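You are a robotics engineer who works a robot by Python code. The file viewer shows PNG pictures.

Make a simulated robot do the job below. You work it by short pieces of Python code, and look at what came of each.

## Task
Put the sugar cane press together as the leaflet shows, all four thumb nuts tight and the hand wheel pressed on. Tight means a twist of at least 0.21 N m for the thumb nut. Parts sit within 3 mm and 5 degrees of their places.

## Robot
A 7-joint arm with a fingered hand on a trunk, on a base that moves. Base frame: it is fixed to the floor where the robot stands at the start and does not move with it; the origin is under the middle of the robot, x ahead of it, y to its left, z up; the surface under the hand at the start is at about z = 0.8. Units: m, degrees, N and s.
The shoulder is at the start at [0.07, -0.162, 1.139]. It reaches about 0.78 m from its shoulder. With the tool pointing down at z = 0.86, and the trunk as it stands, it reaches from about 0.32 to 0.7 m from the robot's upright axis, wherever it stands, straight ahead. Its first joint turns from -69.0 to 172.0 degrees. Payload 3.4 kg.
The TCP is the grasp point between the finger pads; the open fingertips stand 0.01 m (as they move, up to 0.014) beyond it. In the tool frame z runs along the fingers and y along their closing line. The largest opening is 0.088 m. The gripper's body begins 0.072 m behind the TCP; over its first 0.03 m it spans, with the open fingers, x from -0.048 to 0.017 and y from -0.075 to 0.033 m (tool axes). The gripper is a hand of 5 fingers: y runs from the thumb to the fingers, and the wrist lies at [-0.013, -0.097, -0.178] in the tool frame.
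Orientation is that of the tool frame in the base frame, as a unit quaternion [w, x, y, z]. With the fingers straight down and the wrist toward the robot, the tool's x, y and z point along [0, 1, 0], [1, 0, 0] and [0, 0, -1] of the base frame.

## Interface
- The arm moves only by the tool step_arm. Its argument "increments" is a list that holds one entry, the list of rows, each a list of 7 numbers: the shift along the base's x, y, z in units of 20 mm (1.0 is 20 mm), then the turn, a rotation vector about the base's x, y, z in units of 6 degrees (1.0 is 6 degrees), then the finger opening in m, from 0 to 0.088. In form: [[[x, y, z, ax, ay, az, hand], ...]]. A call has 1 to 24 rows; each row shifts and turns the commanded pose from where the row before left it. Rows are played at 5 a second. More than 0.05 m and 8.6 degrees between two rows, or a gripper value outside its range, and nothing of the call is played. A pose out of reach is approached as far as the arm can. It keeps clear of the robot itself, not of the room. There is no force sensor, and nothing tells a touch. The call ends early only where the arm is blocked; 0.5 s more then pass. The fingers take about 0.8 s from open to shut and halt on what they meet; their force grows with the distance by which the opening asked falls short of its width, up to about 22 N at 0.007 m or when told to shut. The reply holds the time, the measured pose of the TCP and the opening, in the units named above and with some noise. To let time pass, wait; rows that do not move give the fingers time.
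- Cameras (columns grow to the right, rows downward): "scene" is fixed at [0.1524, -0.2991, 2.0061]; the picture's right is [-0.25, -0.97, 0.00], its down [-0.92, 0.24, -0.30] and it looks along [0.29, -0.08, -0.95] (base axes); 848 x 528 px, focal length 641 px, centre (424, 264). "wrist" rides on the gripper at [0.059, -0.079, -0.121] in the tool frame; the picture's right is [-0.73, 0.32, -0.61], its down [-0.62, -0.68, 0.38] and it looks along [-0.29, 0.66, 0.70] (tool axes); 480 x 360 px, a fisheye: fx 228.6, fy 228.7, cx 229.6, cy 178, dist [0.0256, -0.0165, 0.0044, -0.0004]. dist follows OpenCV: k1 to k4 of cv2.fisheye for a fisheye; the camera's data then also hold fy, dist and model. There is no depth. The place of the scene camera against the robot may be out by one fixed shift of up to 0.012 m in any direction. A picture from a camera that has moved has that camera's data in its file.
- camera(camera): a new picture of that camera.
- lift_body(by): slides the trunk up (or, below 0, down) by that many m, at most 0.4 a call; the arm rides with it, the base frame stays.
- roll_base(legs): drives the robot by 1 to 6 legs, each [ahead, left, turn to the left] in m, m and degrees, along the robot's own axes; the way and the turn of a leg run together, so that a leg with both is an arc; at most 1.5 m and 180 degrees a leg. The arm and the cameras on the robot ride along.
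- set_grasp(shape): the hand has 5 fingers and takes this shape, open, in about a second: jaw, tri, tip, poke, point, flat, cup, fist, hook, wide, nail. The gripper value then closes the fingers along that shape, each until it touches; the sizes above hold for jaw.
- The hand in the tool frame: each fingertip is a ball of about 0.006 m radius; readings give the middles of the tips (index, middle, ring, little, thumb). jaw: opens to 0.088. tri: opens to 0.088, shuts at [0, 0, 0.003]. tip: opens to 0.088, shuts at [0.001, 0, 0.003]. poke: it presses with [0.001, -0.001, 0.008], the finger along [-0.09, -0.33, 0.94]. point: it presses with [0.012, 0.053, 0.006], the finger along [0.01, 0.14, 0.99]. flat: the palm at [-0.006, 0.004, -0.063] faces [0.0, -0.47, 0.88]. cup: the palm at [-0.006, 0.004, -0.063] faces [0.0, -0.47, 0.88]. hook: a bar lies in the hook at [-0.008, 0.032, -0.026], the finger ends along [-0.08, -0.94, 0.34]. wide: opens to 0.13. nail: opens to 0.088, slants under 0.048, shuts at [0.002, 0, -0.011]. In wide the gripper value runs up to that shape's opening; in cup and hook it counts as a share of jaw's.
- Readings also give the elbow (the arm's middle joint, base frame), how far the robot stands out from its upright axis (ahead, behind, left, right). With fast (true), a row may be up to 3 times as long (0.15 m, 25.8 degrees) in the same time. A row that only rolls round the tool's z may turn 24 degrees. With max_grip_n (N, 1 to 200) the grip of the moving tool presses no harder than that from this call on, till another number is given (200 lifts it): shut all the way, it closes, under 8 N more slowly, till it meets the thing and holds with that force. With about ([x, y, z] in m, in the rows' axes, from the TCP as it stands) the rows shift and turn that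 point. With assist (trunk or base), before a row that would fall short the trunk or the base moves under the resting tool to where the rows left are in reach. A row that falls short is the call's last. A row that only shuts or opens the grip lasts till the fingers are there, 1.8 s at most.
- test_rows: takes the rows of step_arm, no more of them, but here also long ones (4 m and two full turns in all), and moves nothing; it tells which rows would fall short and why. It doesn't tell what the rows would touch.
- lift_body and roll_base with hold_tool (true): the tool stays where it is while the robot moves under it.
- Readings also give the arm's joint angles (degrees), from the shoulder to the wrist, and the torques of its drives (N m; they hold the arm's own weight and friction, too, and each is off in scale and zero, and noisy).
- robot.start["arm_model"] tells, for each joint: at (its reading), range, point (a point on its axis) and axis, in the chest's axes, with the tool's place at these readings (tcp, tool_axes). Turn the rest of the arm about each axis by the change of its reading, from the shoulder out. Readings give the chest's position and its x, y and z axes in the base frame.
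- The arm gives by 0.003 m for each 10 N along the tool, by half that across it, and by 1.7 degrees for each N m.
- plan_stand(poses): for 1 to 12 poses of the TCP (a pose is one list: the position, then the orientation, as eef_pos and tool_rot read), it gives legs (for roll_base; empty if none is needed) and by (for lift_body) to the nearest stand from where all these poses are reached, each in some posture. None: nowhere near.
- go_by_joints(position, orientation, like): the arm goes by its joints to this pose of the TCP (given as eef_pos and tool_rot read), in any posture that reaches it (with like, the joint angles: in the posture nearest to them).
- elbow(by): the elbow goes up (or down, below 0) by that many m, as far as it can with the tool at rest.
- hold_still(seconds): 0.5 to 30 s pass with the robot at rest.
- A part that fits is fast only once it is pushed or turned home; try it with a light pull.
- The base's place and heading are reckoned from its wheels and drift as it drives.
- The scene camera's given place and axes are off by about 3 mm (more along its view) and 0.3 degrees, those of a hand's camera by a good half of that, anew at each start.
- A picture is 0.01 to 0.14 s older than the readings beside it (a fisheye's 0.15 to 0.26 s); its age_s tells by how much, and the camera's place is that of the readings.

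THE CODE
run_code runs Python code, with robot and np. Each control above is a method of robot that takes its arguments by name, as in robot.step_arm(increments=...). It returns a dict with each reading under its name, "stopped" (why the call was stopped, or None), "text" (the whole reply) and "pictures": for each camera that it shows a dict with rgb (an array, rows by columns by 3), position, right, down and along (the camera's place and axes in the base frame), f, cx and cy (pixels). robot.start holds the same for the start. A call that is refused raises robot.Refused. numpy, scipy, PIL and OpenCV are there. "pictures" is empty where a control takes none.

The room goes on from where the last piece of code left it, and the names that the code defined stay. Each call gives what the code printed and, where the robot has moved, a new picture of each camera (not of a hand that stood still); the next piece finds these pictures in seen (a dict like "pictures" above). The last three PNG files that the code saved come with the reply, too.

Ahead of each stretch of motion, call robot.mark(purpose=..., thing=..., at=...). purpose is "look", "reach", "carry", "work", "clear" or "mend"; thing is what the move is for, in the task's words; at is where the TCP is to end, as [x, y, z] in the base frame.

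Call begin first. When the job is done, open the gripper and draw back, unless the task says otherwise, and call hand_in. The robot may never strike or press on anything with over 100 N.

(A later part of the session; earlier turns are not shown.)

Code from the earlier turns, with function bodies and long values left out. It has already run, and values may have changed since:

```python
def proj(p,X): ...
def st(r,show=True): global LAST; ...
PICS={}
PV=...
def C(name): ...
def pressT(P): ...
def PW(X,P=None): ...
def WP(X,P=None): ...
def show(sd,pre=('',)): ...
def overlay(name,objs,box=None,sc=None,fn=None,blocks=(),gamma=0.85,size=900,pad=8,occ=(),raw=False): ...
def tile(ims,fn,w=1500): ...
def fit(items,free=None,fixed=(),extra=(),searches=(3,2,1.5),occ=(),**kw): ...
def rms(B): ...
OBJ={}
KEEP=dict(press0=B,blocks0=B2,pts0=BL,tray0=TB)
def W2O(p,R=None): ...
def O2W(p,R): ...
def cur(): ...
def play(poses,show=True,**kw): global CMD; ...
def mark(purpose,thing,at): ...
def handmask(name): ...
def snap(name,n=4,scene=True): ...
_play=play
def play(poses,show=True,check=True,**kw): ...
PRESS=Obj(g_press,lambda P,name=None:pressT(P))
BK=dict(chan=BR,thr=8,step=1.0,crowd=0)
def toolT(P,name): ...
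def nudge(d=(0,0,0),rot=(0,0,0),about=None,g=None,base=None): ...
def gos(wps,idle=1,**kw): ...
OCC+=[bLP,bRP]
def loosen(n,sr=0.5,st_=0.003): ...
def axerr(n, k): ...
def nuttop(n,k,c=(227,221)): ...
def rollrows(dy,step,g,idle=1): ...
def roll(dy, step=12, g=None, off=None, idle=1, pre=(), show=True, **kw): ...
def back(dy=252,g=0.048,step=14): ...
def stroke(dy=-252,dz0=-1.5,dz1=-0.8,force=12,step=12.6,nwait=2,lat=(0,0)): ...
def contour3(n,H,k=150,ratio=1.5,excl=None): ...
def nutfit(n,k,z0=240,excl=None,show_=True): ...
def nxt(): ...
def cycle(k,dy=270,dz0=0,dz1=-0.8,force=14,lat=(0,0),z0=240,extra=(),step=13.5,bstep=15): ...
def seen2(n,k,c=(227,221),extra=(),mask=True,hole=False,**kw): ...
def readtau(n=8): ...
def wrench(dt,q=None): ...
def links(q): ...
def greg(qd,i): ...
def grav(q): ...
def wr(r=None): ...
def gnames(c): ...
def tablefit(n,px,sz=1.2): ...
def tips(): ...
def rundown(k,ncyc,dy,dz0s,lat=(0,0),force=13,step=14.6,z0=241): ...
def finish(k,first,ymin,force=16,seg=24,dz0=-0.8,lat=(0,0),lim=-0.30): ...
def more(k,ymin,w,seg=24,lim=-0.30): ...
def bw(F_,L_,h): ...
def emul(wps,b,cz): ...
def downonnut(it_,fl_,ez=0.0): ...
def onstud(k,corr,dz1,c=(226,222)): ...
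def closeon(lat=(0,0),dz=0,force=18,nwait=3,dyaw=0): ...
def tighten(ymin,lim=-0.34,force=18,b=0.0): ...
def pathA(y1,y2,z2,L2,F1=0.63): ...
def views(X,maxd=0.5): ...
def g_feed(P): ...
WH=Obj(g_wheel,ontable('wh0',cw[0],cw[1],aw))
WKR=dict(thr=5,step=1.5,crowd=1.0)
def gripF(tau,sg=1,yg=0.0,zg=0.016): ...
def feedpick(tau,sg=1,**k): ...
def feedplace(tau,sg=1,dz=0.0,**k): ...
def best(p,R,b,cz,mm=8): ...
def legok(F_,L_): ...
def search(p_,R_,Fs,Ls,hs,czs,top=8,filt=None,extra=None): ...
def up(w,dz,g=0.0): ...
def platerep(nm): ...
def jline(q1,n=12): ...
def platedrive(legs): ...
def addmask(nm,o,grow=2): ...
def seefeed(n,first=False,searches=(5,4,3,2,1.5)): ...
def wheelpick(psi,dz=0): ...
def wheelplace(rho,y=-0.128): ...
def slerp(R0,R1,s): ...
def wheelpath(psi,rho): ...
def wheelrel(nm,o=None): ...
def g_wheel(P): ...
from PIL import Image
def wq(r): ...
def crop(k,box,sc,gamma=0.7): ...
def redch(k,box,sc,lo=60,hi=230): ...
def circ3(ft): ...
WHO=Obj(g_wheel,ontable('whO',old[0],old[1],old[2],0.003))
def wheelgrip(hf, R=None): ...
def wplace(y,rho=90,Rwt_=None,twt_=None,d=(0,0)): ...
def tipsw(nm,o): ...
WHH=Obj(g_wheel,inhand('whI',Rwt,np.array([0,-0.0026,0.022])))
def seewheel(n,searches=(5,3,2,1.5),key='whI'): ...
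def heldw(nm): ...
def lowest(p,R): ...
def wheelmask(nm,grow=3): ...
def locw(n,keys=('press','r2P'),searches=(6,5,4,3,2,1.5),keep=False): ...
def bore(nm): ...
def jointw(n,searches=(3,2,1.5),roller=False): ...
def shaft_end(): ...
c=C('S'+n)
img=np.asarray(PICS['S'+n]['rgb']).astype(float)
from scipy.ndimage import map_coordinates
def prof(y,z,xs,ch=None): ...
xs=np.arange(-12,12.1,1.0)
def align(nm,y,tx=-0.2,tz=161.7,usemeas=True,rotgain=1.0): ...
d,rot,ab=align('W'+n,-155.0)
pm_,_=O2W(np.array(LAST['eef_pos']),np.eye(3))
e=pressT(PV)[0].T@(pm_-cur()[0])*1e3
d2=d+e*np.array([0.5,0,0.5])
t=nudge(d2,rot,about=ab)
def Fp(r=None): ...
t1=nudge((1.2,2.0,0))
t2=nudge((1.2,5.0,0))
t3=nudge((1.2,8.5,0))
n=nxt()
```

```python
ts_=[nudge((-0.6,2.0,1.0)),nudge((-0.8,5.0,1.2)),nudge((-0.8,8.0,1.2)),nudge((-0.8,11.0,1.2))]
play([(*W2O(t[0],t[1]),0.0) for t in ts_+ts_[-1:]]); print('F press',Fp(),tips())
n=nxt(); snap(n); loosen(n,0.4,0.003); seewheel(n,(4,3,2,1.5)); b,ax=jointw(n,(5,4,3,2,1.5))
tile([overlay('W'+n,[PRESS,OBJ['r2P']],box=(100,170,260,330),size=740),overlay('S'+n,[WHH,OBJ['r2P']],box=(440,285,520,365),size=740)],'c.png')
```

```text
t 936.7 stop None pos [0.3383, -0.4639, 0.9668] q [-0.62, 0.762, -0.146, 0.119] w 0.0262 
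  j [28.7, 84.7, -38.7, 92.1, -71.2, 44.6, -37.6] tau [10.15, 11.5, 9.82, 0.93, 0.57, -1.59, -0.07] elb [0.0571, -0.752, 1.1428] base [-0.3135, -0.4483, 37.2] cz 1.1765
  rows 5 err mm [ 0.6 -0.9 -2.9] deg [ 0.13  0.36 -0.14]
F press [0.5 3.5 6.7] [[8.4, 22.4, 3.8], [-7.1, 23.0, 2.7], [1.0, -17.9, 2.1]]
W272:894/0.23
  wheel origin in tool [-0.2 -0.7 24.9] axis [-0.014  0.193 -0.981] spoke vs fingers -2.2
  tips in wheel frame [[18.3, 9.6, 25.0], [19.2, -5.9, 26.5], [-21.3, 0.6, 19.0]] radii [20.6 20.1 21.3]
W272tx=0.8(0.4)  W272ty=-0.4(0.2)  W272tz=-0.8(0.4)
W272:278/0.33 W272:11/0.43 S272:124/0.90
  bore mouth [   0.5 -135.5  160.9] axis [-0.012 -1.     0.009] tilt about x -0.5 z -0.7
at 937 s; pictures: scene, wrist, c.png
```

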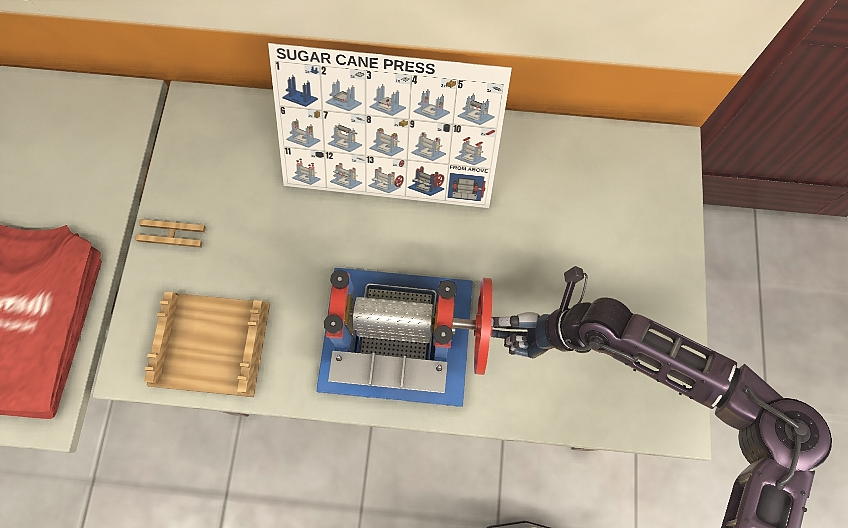

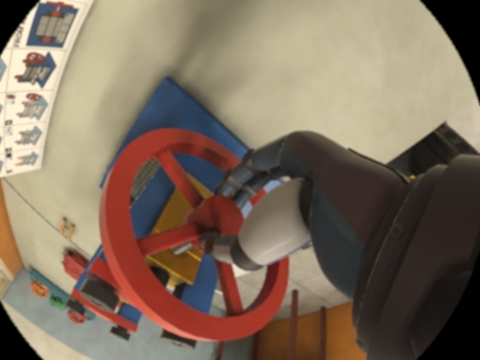

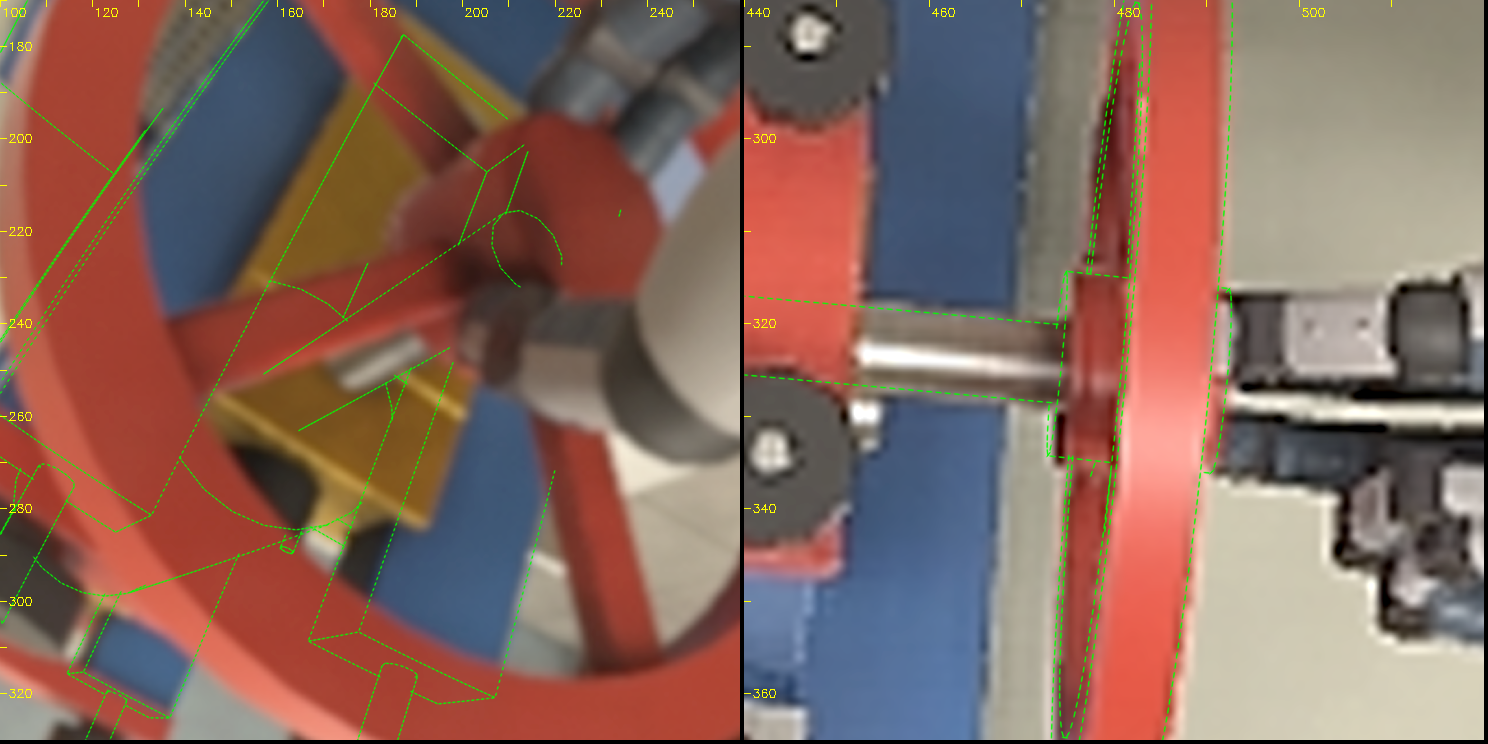

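```python
ts_=[nudge((-0.2,3.0,-1.0)),nudge((-0.3,6.0,-1.5)),nudge((-0.3,9.0,-1.6)),nudge((-0.3,11.5,-1.6))]
play([(*W2O(t[0],t[1]),0.0) for t in ts_+ts_[-1:]]); print('F press',Fp(),tips())
n=nxt(); snap(n); loosen(n,0.4,0.003); seewheel(n,(4,3,2,1.5)); b,ax=jointw(n,(5,4,3,2,1.5))
tile([overlay('W'+n,[PRESS,OBJ['r2P']],box=(100,170,260,330),size=740),overlay('S'+n,[WHH,OBJ['r2P']],box=(440,285,520,365),size=740)],'c.png')
```

```text
t 938.0 stop None pos [0.3412, -0.4556, 0.9663] q [-0.621, 0.761, -0.146, 0.12] w 0.0269 
  j [30.3, 82.3, -38.5, 91.3, -74.2, 46.0, -35.7] tau [8.65, 9.55, 8.25, 1.97, 0.7, -1.25, -0.14] elb [0.0596, -0.7454, 1.1398] base [-0.3135, -0.4483, 37.2] cz 1.1771
  rows 5 err mm [-0.5 -3.4 -1.8] deg [ 0.27  0.24 -0.22]
F press [-1.1  5.8  3.2] [[7.3, 22.4, 3.9], [-7.0, 21.5, 1.7], [1.6, -17.0, 1.4]]
W273:887/0.17
  wheel origin in tool [-0.5 -1.1 24.5] axis [ 0.002  0.2   -0.98 ] spoke vs fingers -4.5
  tips in wheel frame [[18.2, 9.2, 24.9], [18.0, -5.2, 26.8], [-20.3, 0.5, 19.4]] radii [20.4 18.7 20.3]
W273tx=1.5(0.4)  W273ty=-1.0(0.2)  W273tz=-0.3(0.5)
W273:270/0.45 W273:5/0.58 S273:124/0.32
  bore mouth [  -0.1 -125.4  161.1] axis [-0.001 -1.     0.   ] tilt about x -0.0 z -0.1
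at 938 s; pictures: scene, wrist, c.png
```

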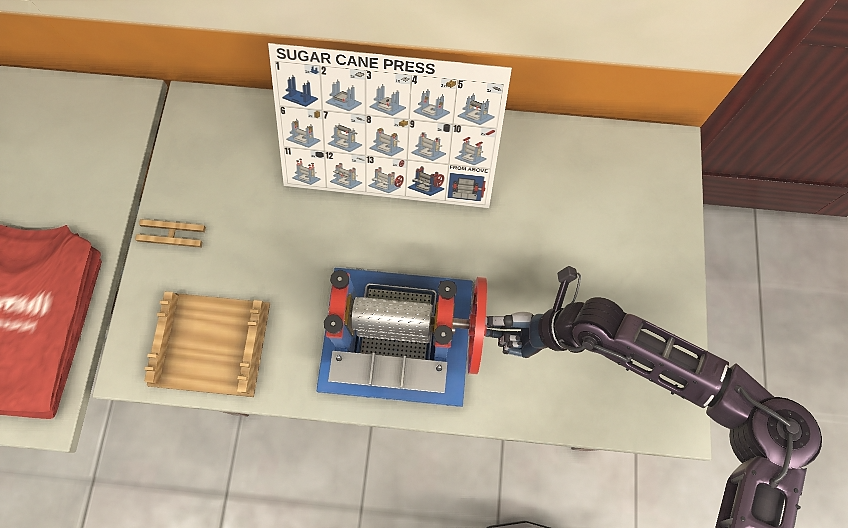

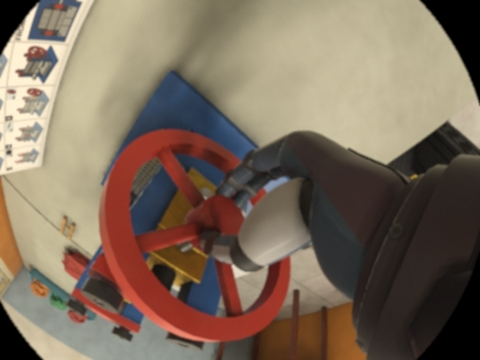

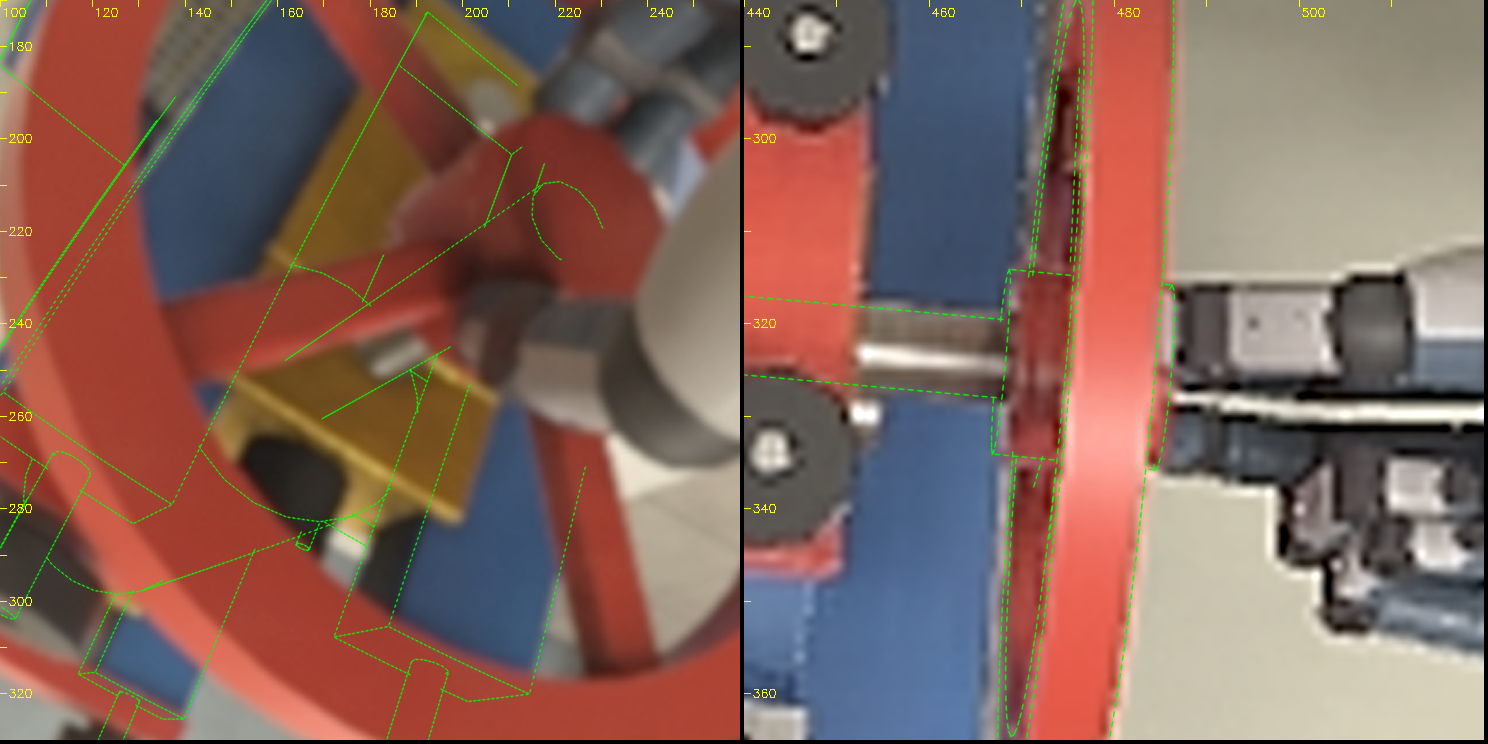

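```python
ts_=[nudge((0,2.5,0)),nudge((0,5.0,0)),nudge((0,6.5,0))]
play([(*W2O(t[0],t[1]),0.0) for t in ts_+ts_[-1:]]); print('F press',Fp(),tips())
n=nxt(); snap(n); loosen(n,0.4,0.003); seewheel(n,(5,4,3,2,1.5)); b,ax=jointw(n,(5,4,3,2,1.5))
tile([overlay('W'+n,[PRESS,OBJ['r2P']],box=(100,170,260,330),size=740),overlay('S'+n,[WHH,OBJ['r2P']],box=(440,285,520,365),size=740)],'c.png')
```

```text
t 938.9 stop None pos [0.3422, -0.4515, 0.9664] q [-0.619, 0.762, -0.147, 0.12] w 0.0271 
  j [31.5, 81.1, -38.5, 90.9, -75.8, 47.2, -34.7] tau [10.97, 8.19, 9.36, 1.94, 0.75, -1.72, -0.19] elb [0.0636, -0.7458, 1.1341] base [-0.3135, -0.4483, 37.2] cz 1.1774
  rows 4 err mm [-1.9 -5.3 -1.7] deg [ 0.04  0.36 -0.31]
F press [0.3 8.7 4.3] [[7.3, 22.4, 3.9], [-7.3, 22.5, 1.8], [1.6, -17.0, 1.4]]
W274:905/0.19
  wheel origin in tool [-0.4 -1.  24.3] axis [-0.003  0.202 -0.979] spoke vs fingers -4.4
  tips in wheel frame [[18.2, 9.2, 24.7], [18.9, -5.4, 26.8], [-20.4, 0.6, 19.2]] radii [20.3 19.7 20.4]
W274tx=-0.4(0.4)  W274ty=1.7(0.2)  W274tz=2.0(0.5)
W274:275/0.48 W274:1/2.39 S274:123/0.40
  bore mouth [  -0.2 -121.2  162.6] axis [-0.004 -1.     0.005] tilt about x -0.3 z -0.2
at 939 s; pictures: scene, wrist, c.png
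```

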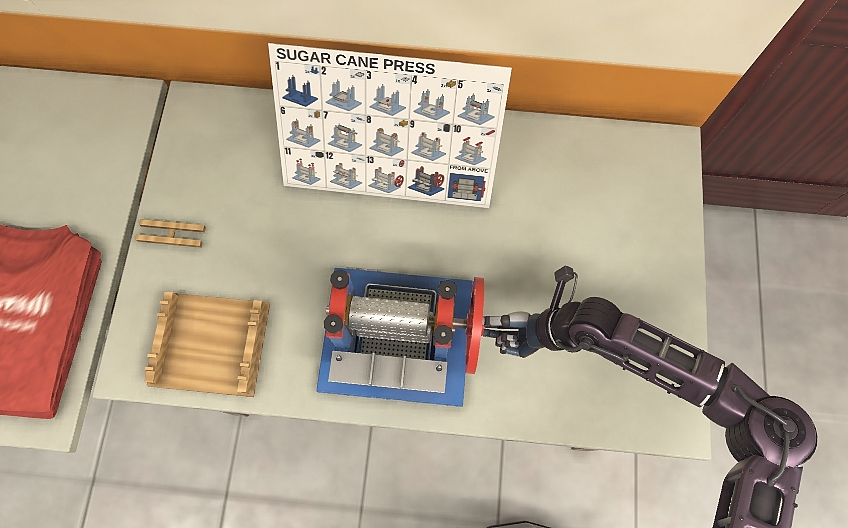

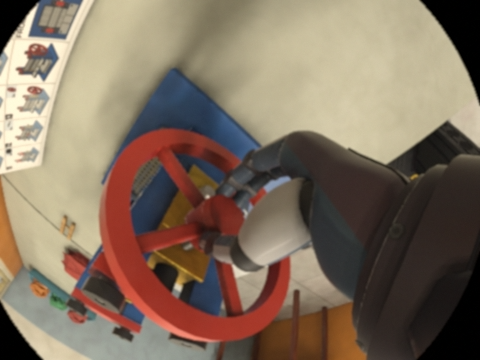

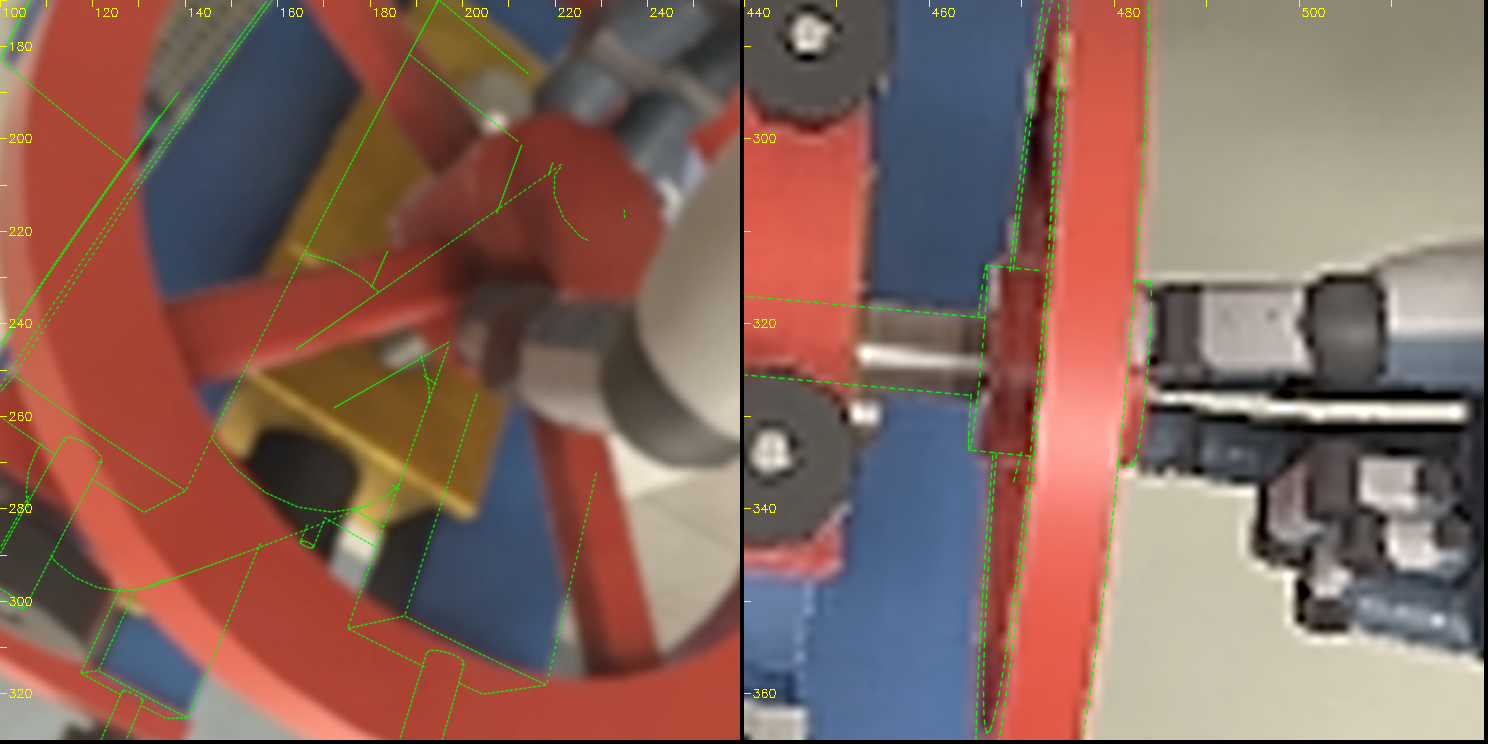

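```python
def rollery(k):
    nm='S'+k; c=C(nm); img=np.asarray(PICS[nm]['rgb']).astype(float); ys=np.arange(-80,125,0.25)
    def line(x,z): 
        U=np.array([proj(c,PW([x*1e-3,y*1e-3,z*1e-3])) for y in ys]); return map_coordinates(img[...,2],[U[:,1],U[:,0]],order=3)
    P_=np.mean([line(27.6*np.sin(a),161.7+27.6*np.cos(a)) for a in np.radians(np.arange(-40,21,5))],0); g=np.gradient(P_)
    i=np.where((ys>-78)&(ys<-52))[0]; j=np.where((ys>52)&(ys<78))[0]
    def pk(idx,s):
        k_=idx[np.argmax(s*g[idx])]; w=np.clip(s*g[k_-8:k_+9],0,None)**2; return (ys[k_-8:k_+9]*w).sum()/w.sum()
    a,b=pk(i,1),pk(j,-1); print(k,'ends %.1f %.1f centre %.1f'%(a,b,(a+b)/2)); return (a+b)/2
for k in('264','269','271','272','273','274'): rollery(k)
W=Image.new('RGB',(1400,1200))
for i,k in enumerate(('272','273','274')): W.paste(crop('S'+k,(315,295,515,350),7,0.9),(0,i*395))
W.save('c.png')
```

```text
264 ends -64.0 62.4 centre -0.8
269 ends -64.0 62.4 centre -0.8
271 ends -64.0 62.4 centre -0.8
272 ends -63.8 62.6 centre -0.6
273 ends -61.6 64.6 centre 1.5
274 ends -57.3 68.9 centre 5.8
at 939 s; pictures: c.png
```

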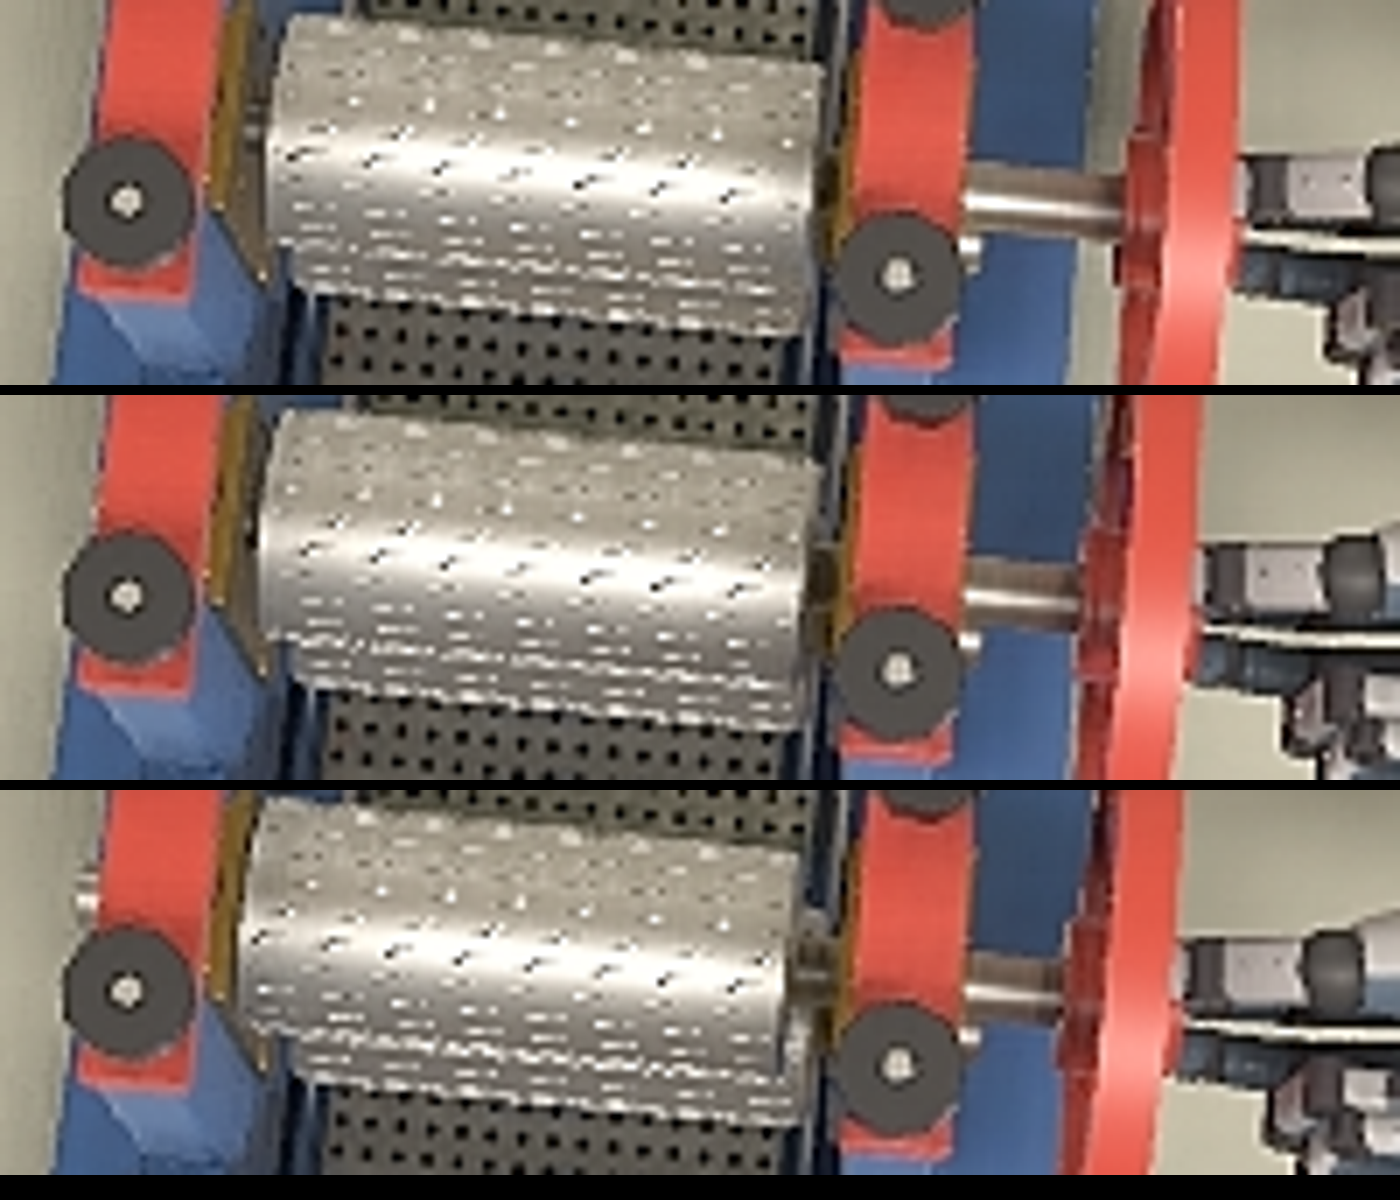

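```python
ts_=[nudge((0,2.5,0)),nudge((0,5.0,0)),nudge((0,7.0,0))]
play([(*W2O(t[0],t[1]),0.0) for t in ts_+ts_[-1:]]); print('F press',Fp(),tips())
n=nxt(); snap(n); loosen(n,0.4,0.003); seewheel(n,(5,4,3,2,1.5))
def jointw2(n,searches=(5,4,3,2,1.5)):
    nm='W'+n; handmask(nm)
    PICS[nm]['mask']=PICS[nm]['mask']|wheelmask(nm,2)
    sd,B=fit([(PRESS,nm,dict(thr=3)),(WHH,'S'+n,WKR)],free=[nm+'t',nm+'r'],searches=searches,occ=[PRESS]+OCC); rms(B); handmask(nm); return bore(nm)
b,ax=jointw2(n); ry=rollery(n); print('wheel on shaft %.1f'%(b[1]-(ry+0.8)))
W=Image.new('RGB',(1400,800))
for i,k in enumerate(('274',n)): W.paste(crop('S'+k,(315,295,515,350),7,0.9),(0,i*395))
W.save('c.png')
```

```text
!! None [-0.0023 -0.0097 -0.    ] [ 0.0357  0.3395 -0.4724]
time_s: 940.2
eef_pos: [0.3443, -0.4494, 0.9681]
tool_rot: [-0.619, 0.762, -0.148, 0.121]
gripper_width: 0.0283
shape: tri
fingertips: [[0.0077, 0.0218, 0.0041], [-0.0075, 0.0227, 0.0022], [-0.0212, -0.0044, -0.0549], [-0.0313, -0.0049, -0.0595], [0.0008, -0.017, 0.0015]]
joint angles: [32.3, 80.2, -38.5, 90.5, -77.3, 48.1, -33.6]
joint torques: [12.22, 4.18, 9.96, 3.98, 1.25, -2.7, -0.21]
elbow: [0.0635, -0.7387, 1.1306]
joints allow a turn about the tool's z of: [50.0, -50.0]
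trunk travel left (down, up): [-0.663, 0.277]
robot x, y, heading: [-0.3135, -0.4484, 37.2]
stands out: [0.539, 0.261, 0.261, 0.537]
chest position: [-0.3126, -0.4521, 1.1772]
chest axes: [[0.7998, 0.6003, 0.0028], [-0.6003, 0.7997, 0.0052], [0.0009, -0.0058, 1.0]]
Traceback (most recent call last):
  File "code477", line 2, in <module>
    play([(*W2O(t[0],t[1]),0.0) for t in ts_+ts_[-1:]]); print('F press',Fp(),tips())
    ~~~~^^^^^^^^^^^^^^^^^^^^^^^^^^^^^^^^^^^^^^^^^^^^^^^
  File "code34", line 9, in play
    return _play(poses,show,**kw)
RuntimeError: short
at 940 s; pictures: scene, wrist
```

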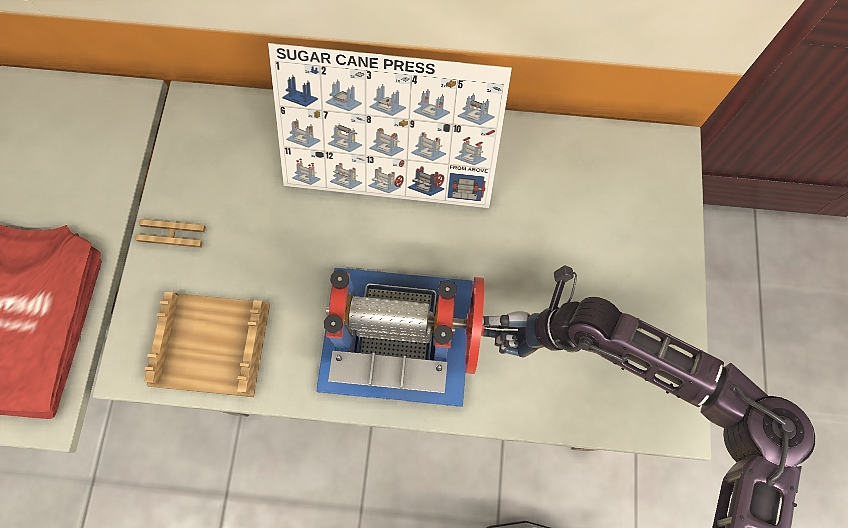

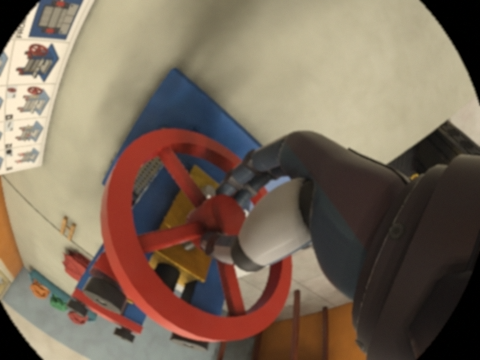

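```python
print(LAST['time_s'],'CMD',CMD[0],'aim',W2O(ts_[-1][0],ts_[-1][1])[0],'meas',LAST['eef_pos'])
print('F press',Fp(),tips())
n=nxt(); snap(n); loosen(n,0.4,0.003); seewheel(n,(5,4,3,2,1.5))
def jointw2(n,searches=(5,4,3,2,1.5)):
    nm='W'+n; handmask(nm)
    PICS[nm]['mask']=PICS[nm]['mask']|wheelmask(nm,2)
    sd,B=fit([(PRESS,nm,dict(thr=3)),(WHH,'S'+n,WKR)],free=[nm+'t',nm+'r'],searches=searches,occ=[PRESS]+OCC); rms(B); handmask(nm); return bore(nm)
b,ax=jointw2(n); ry=rollery(n); print('wheel on shaft %.1f'%(b[1]-(ry+0.8)))
W=Image.new('RGB',(1400,800))
for i,k in enumerate(('274',n)): W.paste(crop('S'+k,(315,295,515,350),7,0.9),(0,i*395))
W.save('c.png')
import dis; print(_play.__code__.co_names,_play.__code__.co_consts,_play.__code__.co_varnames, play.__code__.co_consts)
```

```text
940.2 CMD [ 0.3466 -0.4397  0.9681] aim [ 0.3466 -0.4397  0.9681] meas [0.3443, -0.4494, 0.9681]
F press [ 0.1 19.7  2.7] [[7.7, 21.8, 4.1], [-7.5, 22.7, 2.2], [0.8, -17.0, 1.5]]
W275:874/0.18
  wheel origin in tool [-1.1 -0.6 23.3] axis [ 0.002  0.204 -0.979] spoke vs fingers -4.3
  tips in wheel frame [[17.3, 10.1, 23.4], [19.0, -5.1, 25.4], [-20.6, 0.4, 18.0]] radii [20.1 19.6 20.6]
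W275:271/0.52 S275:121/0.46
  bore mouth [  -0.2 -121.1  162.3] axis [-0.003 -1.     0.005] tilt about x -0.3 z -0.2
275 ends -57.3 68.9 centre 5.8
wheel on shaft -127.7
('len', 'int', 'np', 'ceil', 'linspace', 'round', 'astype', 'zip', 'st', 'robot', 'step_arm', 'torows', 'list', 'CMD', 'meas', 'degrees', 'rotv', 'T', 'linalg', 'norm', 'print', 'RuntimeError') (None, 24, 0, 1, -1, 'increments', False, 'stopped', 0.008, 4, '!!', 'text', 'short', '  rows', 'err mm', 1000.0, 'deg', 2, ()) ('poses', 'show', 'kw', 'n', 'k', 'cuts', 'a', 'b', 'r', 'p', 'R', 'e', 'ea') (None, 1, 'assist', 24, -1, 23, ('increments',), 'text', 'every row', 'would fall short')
at 940 s; pictures: c.png
```

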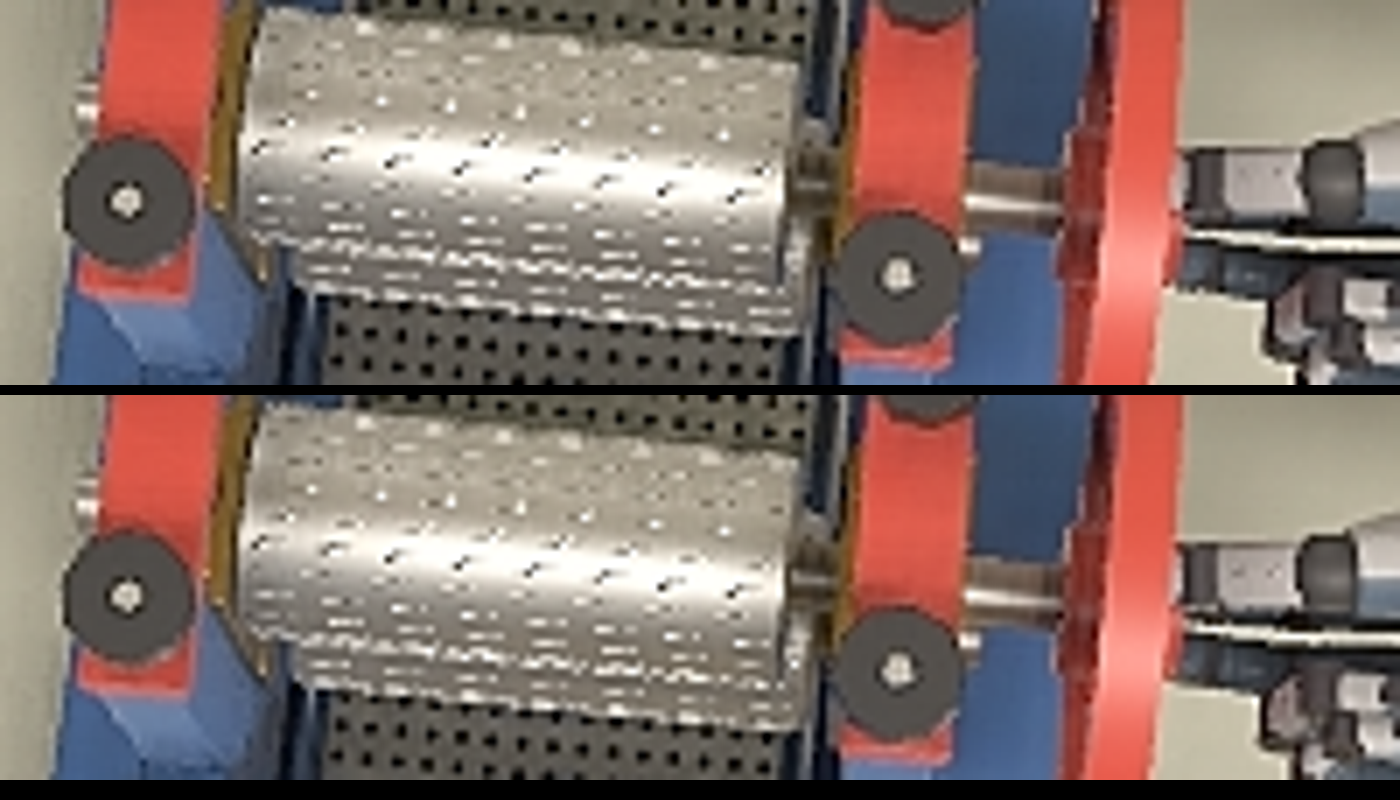

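```python
mark('work','hand wheel',nudge((0,-23,0))[0])
ts_=[nudge((0,-y,0)) for y in(4,9,13,16,18.5,20.5)]
play([(*W2O(t[0],t[1]),0.0) for t in ts_+ts_[-1:]]); print('F press',Fp(),tips())
n=nxt(); snap(n); loosen(n,0.4,0.003); seewheel(n,(5,4,3,2,1.5))
b,ax=jointw2(n); ry=rollery(n); print('wheel on shaft %.1f'%(b[1]-(ry+0.8)))
W=Image.new('RGB',(1400,800))
for i,k in enumerate(('275',n)): W.paste(crop('S'+k,(315,295,515,350),7,0.9),(0,i*395))
W.save('c.png')
```

```text
t 941.8 stop None pos [0.3401, -0.4584, 0.9676] q [-0.622, 0.76, -0.145, 0.119] w 0.0261 
  j [29.4, 83.2, -38.3, 91.5, -72.7, 45.4, -36.9] tau [6.66, 11.87, 6.96, 0.44, 0.26, -0.43, -0.02] elb [0.0598, -0.7498, 1.1409] base [-0.3135, -0.4482, 37.2] cz 1.1774
  rows 7 err mm [ 1.   0.4 -0.5] deg [ 0.43  0.22 -0.06]
F press [-0.9 -1.5  2.2] [[7.7, 21.8, 4.1], [-7.5, 22.7, 2.2], [1.9, -16.4, 2.6]]
W276:883/0.17
  wheel origin in tool [-0.6 -0.6 25.5] axis [-0.004  0.198 -0.98 ] spoke vs fingers -4.1
  tips in wheel frame [[17.1, 9.6, 25.3], [18.7, -5.5, 27.4], [-20.1, 1.2, 19.3]] radii [19.6 19.5 20.2]
W276:273/0.47 S276:123/0.35
  bore mouth [  -0.2 -126.7  161.1] axis [-0.005 -1.     0.001] tilt about x -0.0 z -0.3
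276 ends -63.0 63.4 centre 0.2
wheel on shaft -127.7
at 942 s; pictures: scene, wrist, c.png
```

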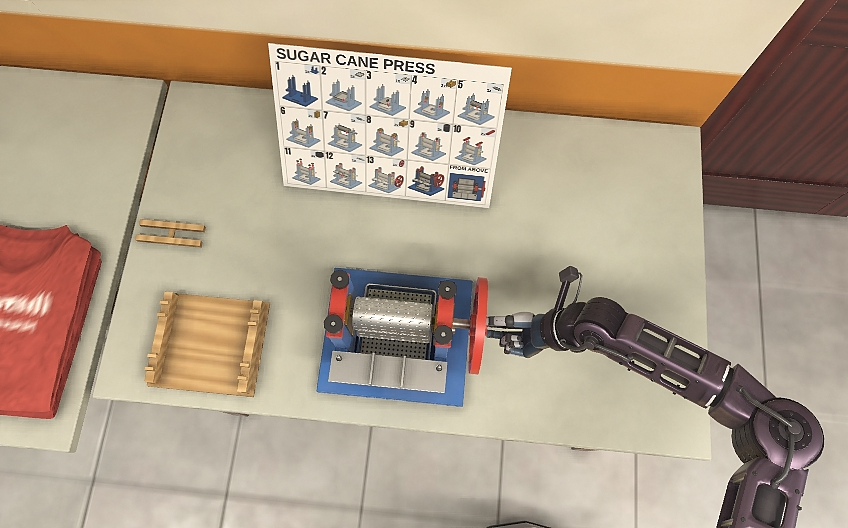

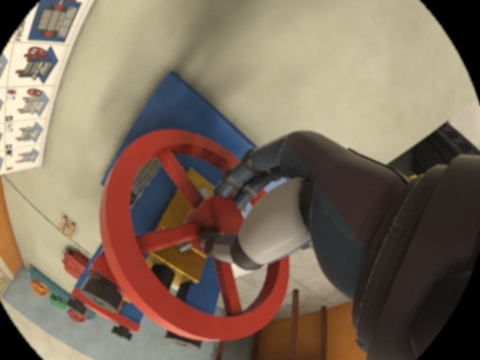

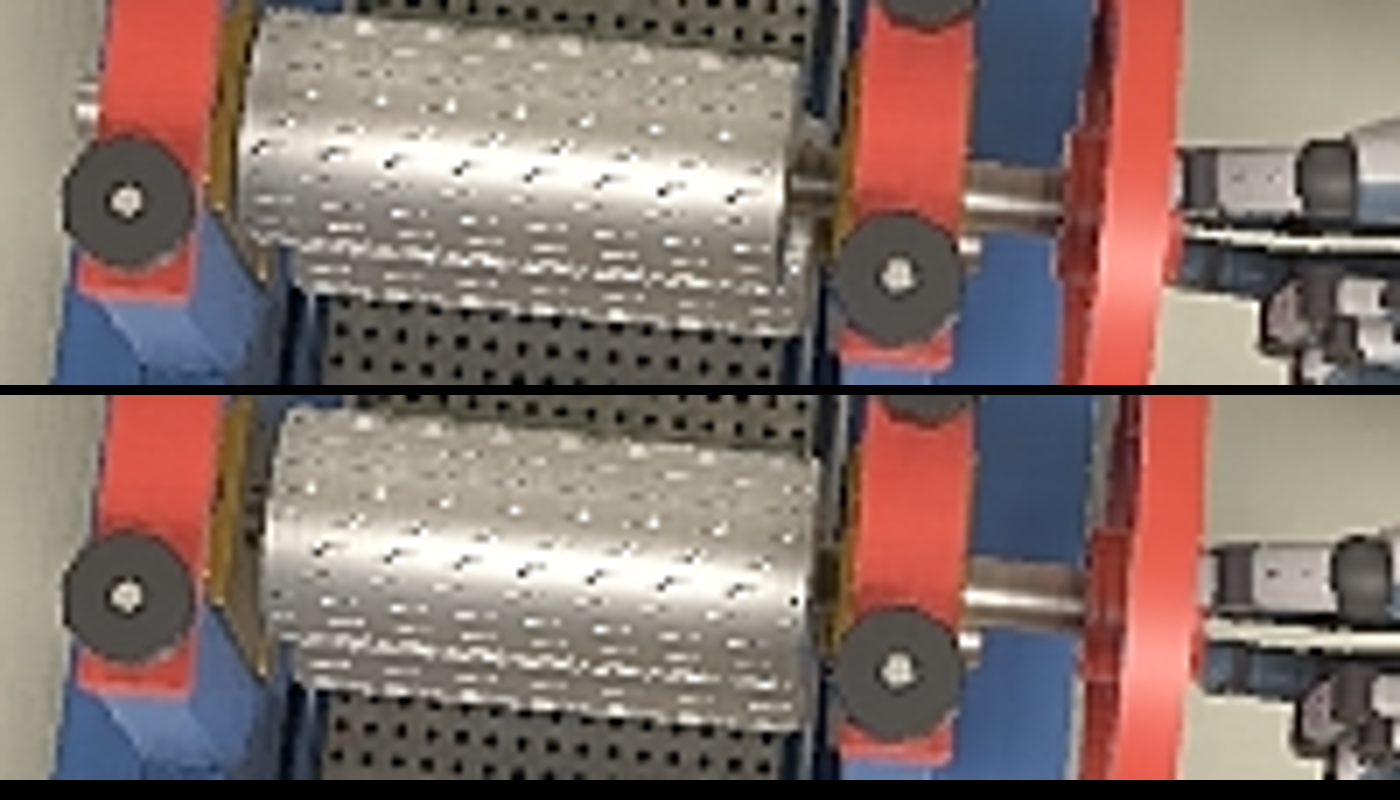

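```python
def hubprof(k,o,angs):
    nm='W'+k; c=C(nm); R_,t_=o.pose(PV,nm); img=np.asarray(PICS[nm]['rgb']).astype(float); zs=np.arange(0,33,1.0)
    v=R_.T@(c['position']-t_); a0=np.degrees(np.arctan2(v[1],v[0])); print(k,'view az %.0f'%a0)
    for a in angs:
        X=np.array([[0.0162*np.cos(np.radians(a)),0.0162*np.sin(np.radians(a)),z*1e-3] for z in zs])@R_.T+t_; U=np.array([proj(c,x) for x in X])
        print(a,np.round(map_coordinates(img[...,0],[U[:,1],U[:,0]],order=3)).astype(int))
hubprof('261',WHO,(108,)); hubprof('265',WH,(108,)); hubprof('264',WH,(108,)); hubprof('137',WHO,(108,180,252))
W=Image.new('RGB',(1500,750)); W.paste(crop('W276',(170,180,260,270),8,0.7),(0,0)); W.paste(crop('W269',(170,180,260,270),8,0.7),(750,0)); W.save('c.png')
W=Image.new('RGB',(1500,750)); W.paste(crop('S276',(400,160,500,210),14,1.0),(0,0)); W.save('d.png')
```

```text
261 view az 143
108 [ 80  79  79  79  80  81  82  83  84  84  85  87  89  90  92  94  95  98 101 108 118 124 127 126 128 129 131 132 134 136 138 140 142]
265 view az 146
108 [ 71  72  72  73  74  75  77  77  78  80  81  84  86  88  91  95  97 100 105 112 120 126 130 133 135 137 138 139 140 141 141 141 141]
264 view az 141
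108 [ 79  80  81  81  82  82  82  83  85  86  87  88  90  93  95  98 102 108 115 123 128 130 133 135 136 138 140 142 145 148 150 150 151]
137 view az -78
108 [150 140 129 120 116 116 120 125 133 141 148 153 157 161 170 183 196 204 208 209 209 209 208 209 209 208 207 204 195 176 149 125 113]
180 [ 79  79  80  79  78  79  81  86  91 101 115 130 140 143 143 144 147 152 156 161 164 167 171 177 183 189 193 190 179 162 143 124 106]
252 [107 100  94  93  95  99 102 104 105 106 107 108 111 115 119 122 125 127 129 131 135 140 147 152 157 160 164 168 175 187 201 208 211]
at 942 s; pictures: c.png, d.png
```

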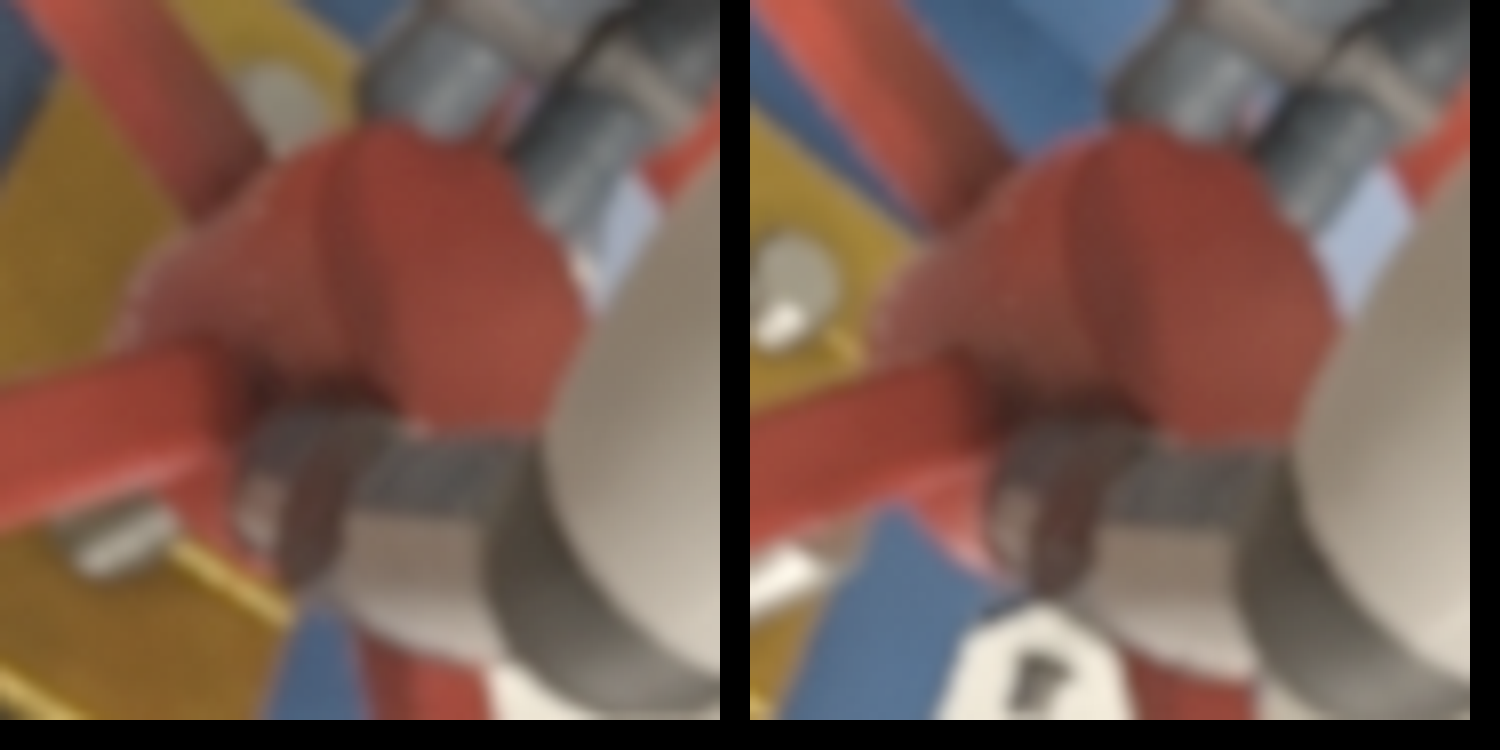

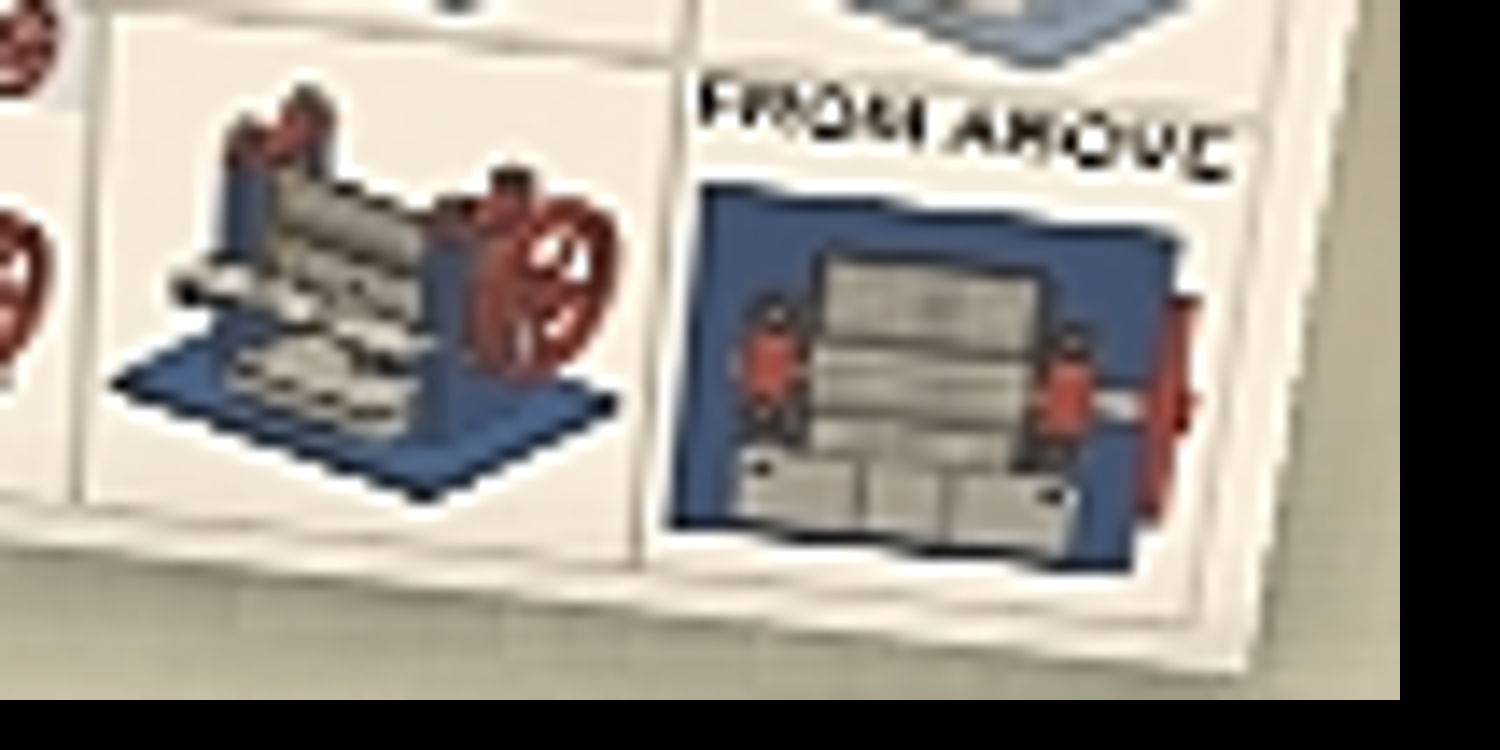

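```python
print({k:round(PV[k]*1e3,1) for k in('m_xb','m_zb','m_xp','m_zp','m_rp','m_hb','fp_l','fp_w','fp_h','fp_hx','fp_hy','fp_r','fp_fh')})
Rq,tq=OBJ['fpP'].pose(PV,'W269'); print((WP(tq)*1e3).round(1),(pressT(PV)[0].T@Rq).round(3))
L=[]
for k in PICS:
    if k[0]=='W' and k[1:].isdigit() and int(k[1:])>=256:
        c=C(k); print(k,(WP(c['position'])*1e3).round(0),[proj(c,PW([-0.085,y,0.117])).round(0).tolist() for y in(-0.085,0.085)])
tile([overlay('W269',[PRESS,OBJ['fpP']],box=(180,240,240,310),size=740),overlay('W269',[PRESS,OBJ['fpP']],box=(180,240,240,310),size=740,raw=True)],'c.png')
```

```text
{'m_xb': np.float64(107.9), 'm_zb': np.float64(115.7), 'm_xp': np.float64(70.5), 'm_zp': np.float64(132.5), 'm_rp': np.float64(2.4), 'm_hb': np.float64(16.4), 'fp_l': np.float64(98.9), 'fp_w': np.float64(26.9), 'fp_h': np.float64(2.7), 'fp_hx': 85.0, 'fp_hy': 14.5, 'fp_r': 5.2, 'fp_fh': np.float64(24.1)}
[-84.8   0.2 118.1] [[ 0.001  1.     0.023]
 [-1.     0.001  0.002]
 [ 0.002 -0.023  1.   ]]
W256 [-72.  78. 270.] [[245.0, 161.0], [164.0, 342.0]]
W257 [-72.  78. 270.] [[246.0, 161.0], [164.0, 342.0]]
W258 [-72.  78. 268.] [[246.0, 160.0], [165.0, 342.0]]
W259 [-131.   79.  334.] [[183.0, 171.0], [101.0, 302.0]]
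W260 [ -50. -295.  197.] [[-134.0, 39.0], [-124.0, -23.0]]
W261 [ -47. -296.  151.] [[-152.0, -20.0], [-128.0, -60.0]]
W262 [ -46. -295.  148.] [[-153.0, -24.0], [-128.0, -63.0]]
W263 [ -46. -296.  174.] [[-147.0, 15.0], [-129.0, -39.0]]
W264 [ -46. -295.  177.] [[-148.0, 20.0], [-130.0, -36.0]]
W265 [ -60. -297.  137.] [[-139.0, -58.0], [-120.0, -80.0]]
W266 [ -62. -298.  133.] [[-135.0, -65.0], [-118.0, -85.0]]
W267 [ -59. -300.  151.] [[-141.0, -34.0], [-123.0, -67.0]]
W268 [ -59. -300.  151.] [[-141.0, -34.0], [-123.0, -67.0]]
W269 [  61. -314.  262.] [[215.0, 267.0], [158.0, 285.0]]
W270 [  59. -282.  266.] [[232.0, 261.0], [167.0, 286.0]]
W271 [  61. -273.  265.] [[238.0, 262.0], [170.0, 287.0]]
W272 [  60. -263.  266.] [[243.0, 258.0], [172.0, 285.0]]
W273 [  59. -253.  266.] [[250.0, 255.0], [176.0, 284.0]]
W274 [  59. -247.  268.] [[252.0, 253.0], [177.0, 284.0]]
W275 [  60. -246.  268.] [[254.0, 253.0], [178.0, 284.0]]
W276 [  60. -255.  266.] [[248.0, 255.0], [175.0, 284.0]]
at 942 s; pictures: c.png
```

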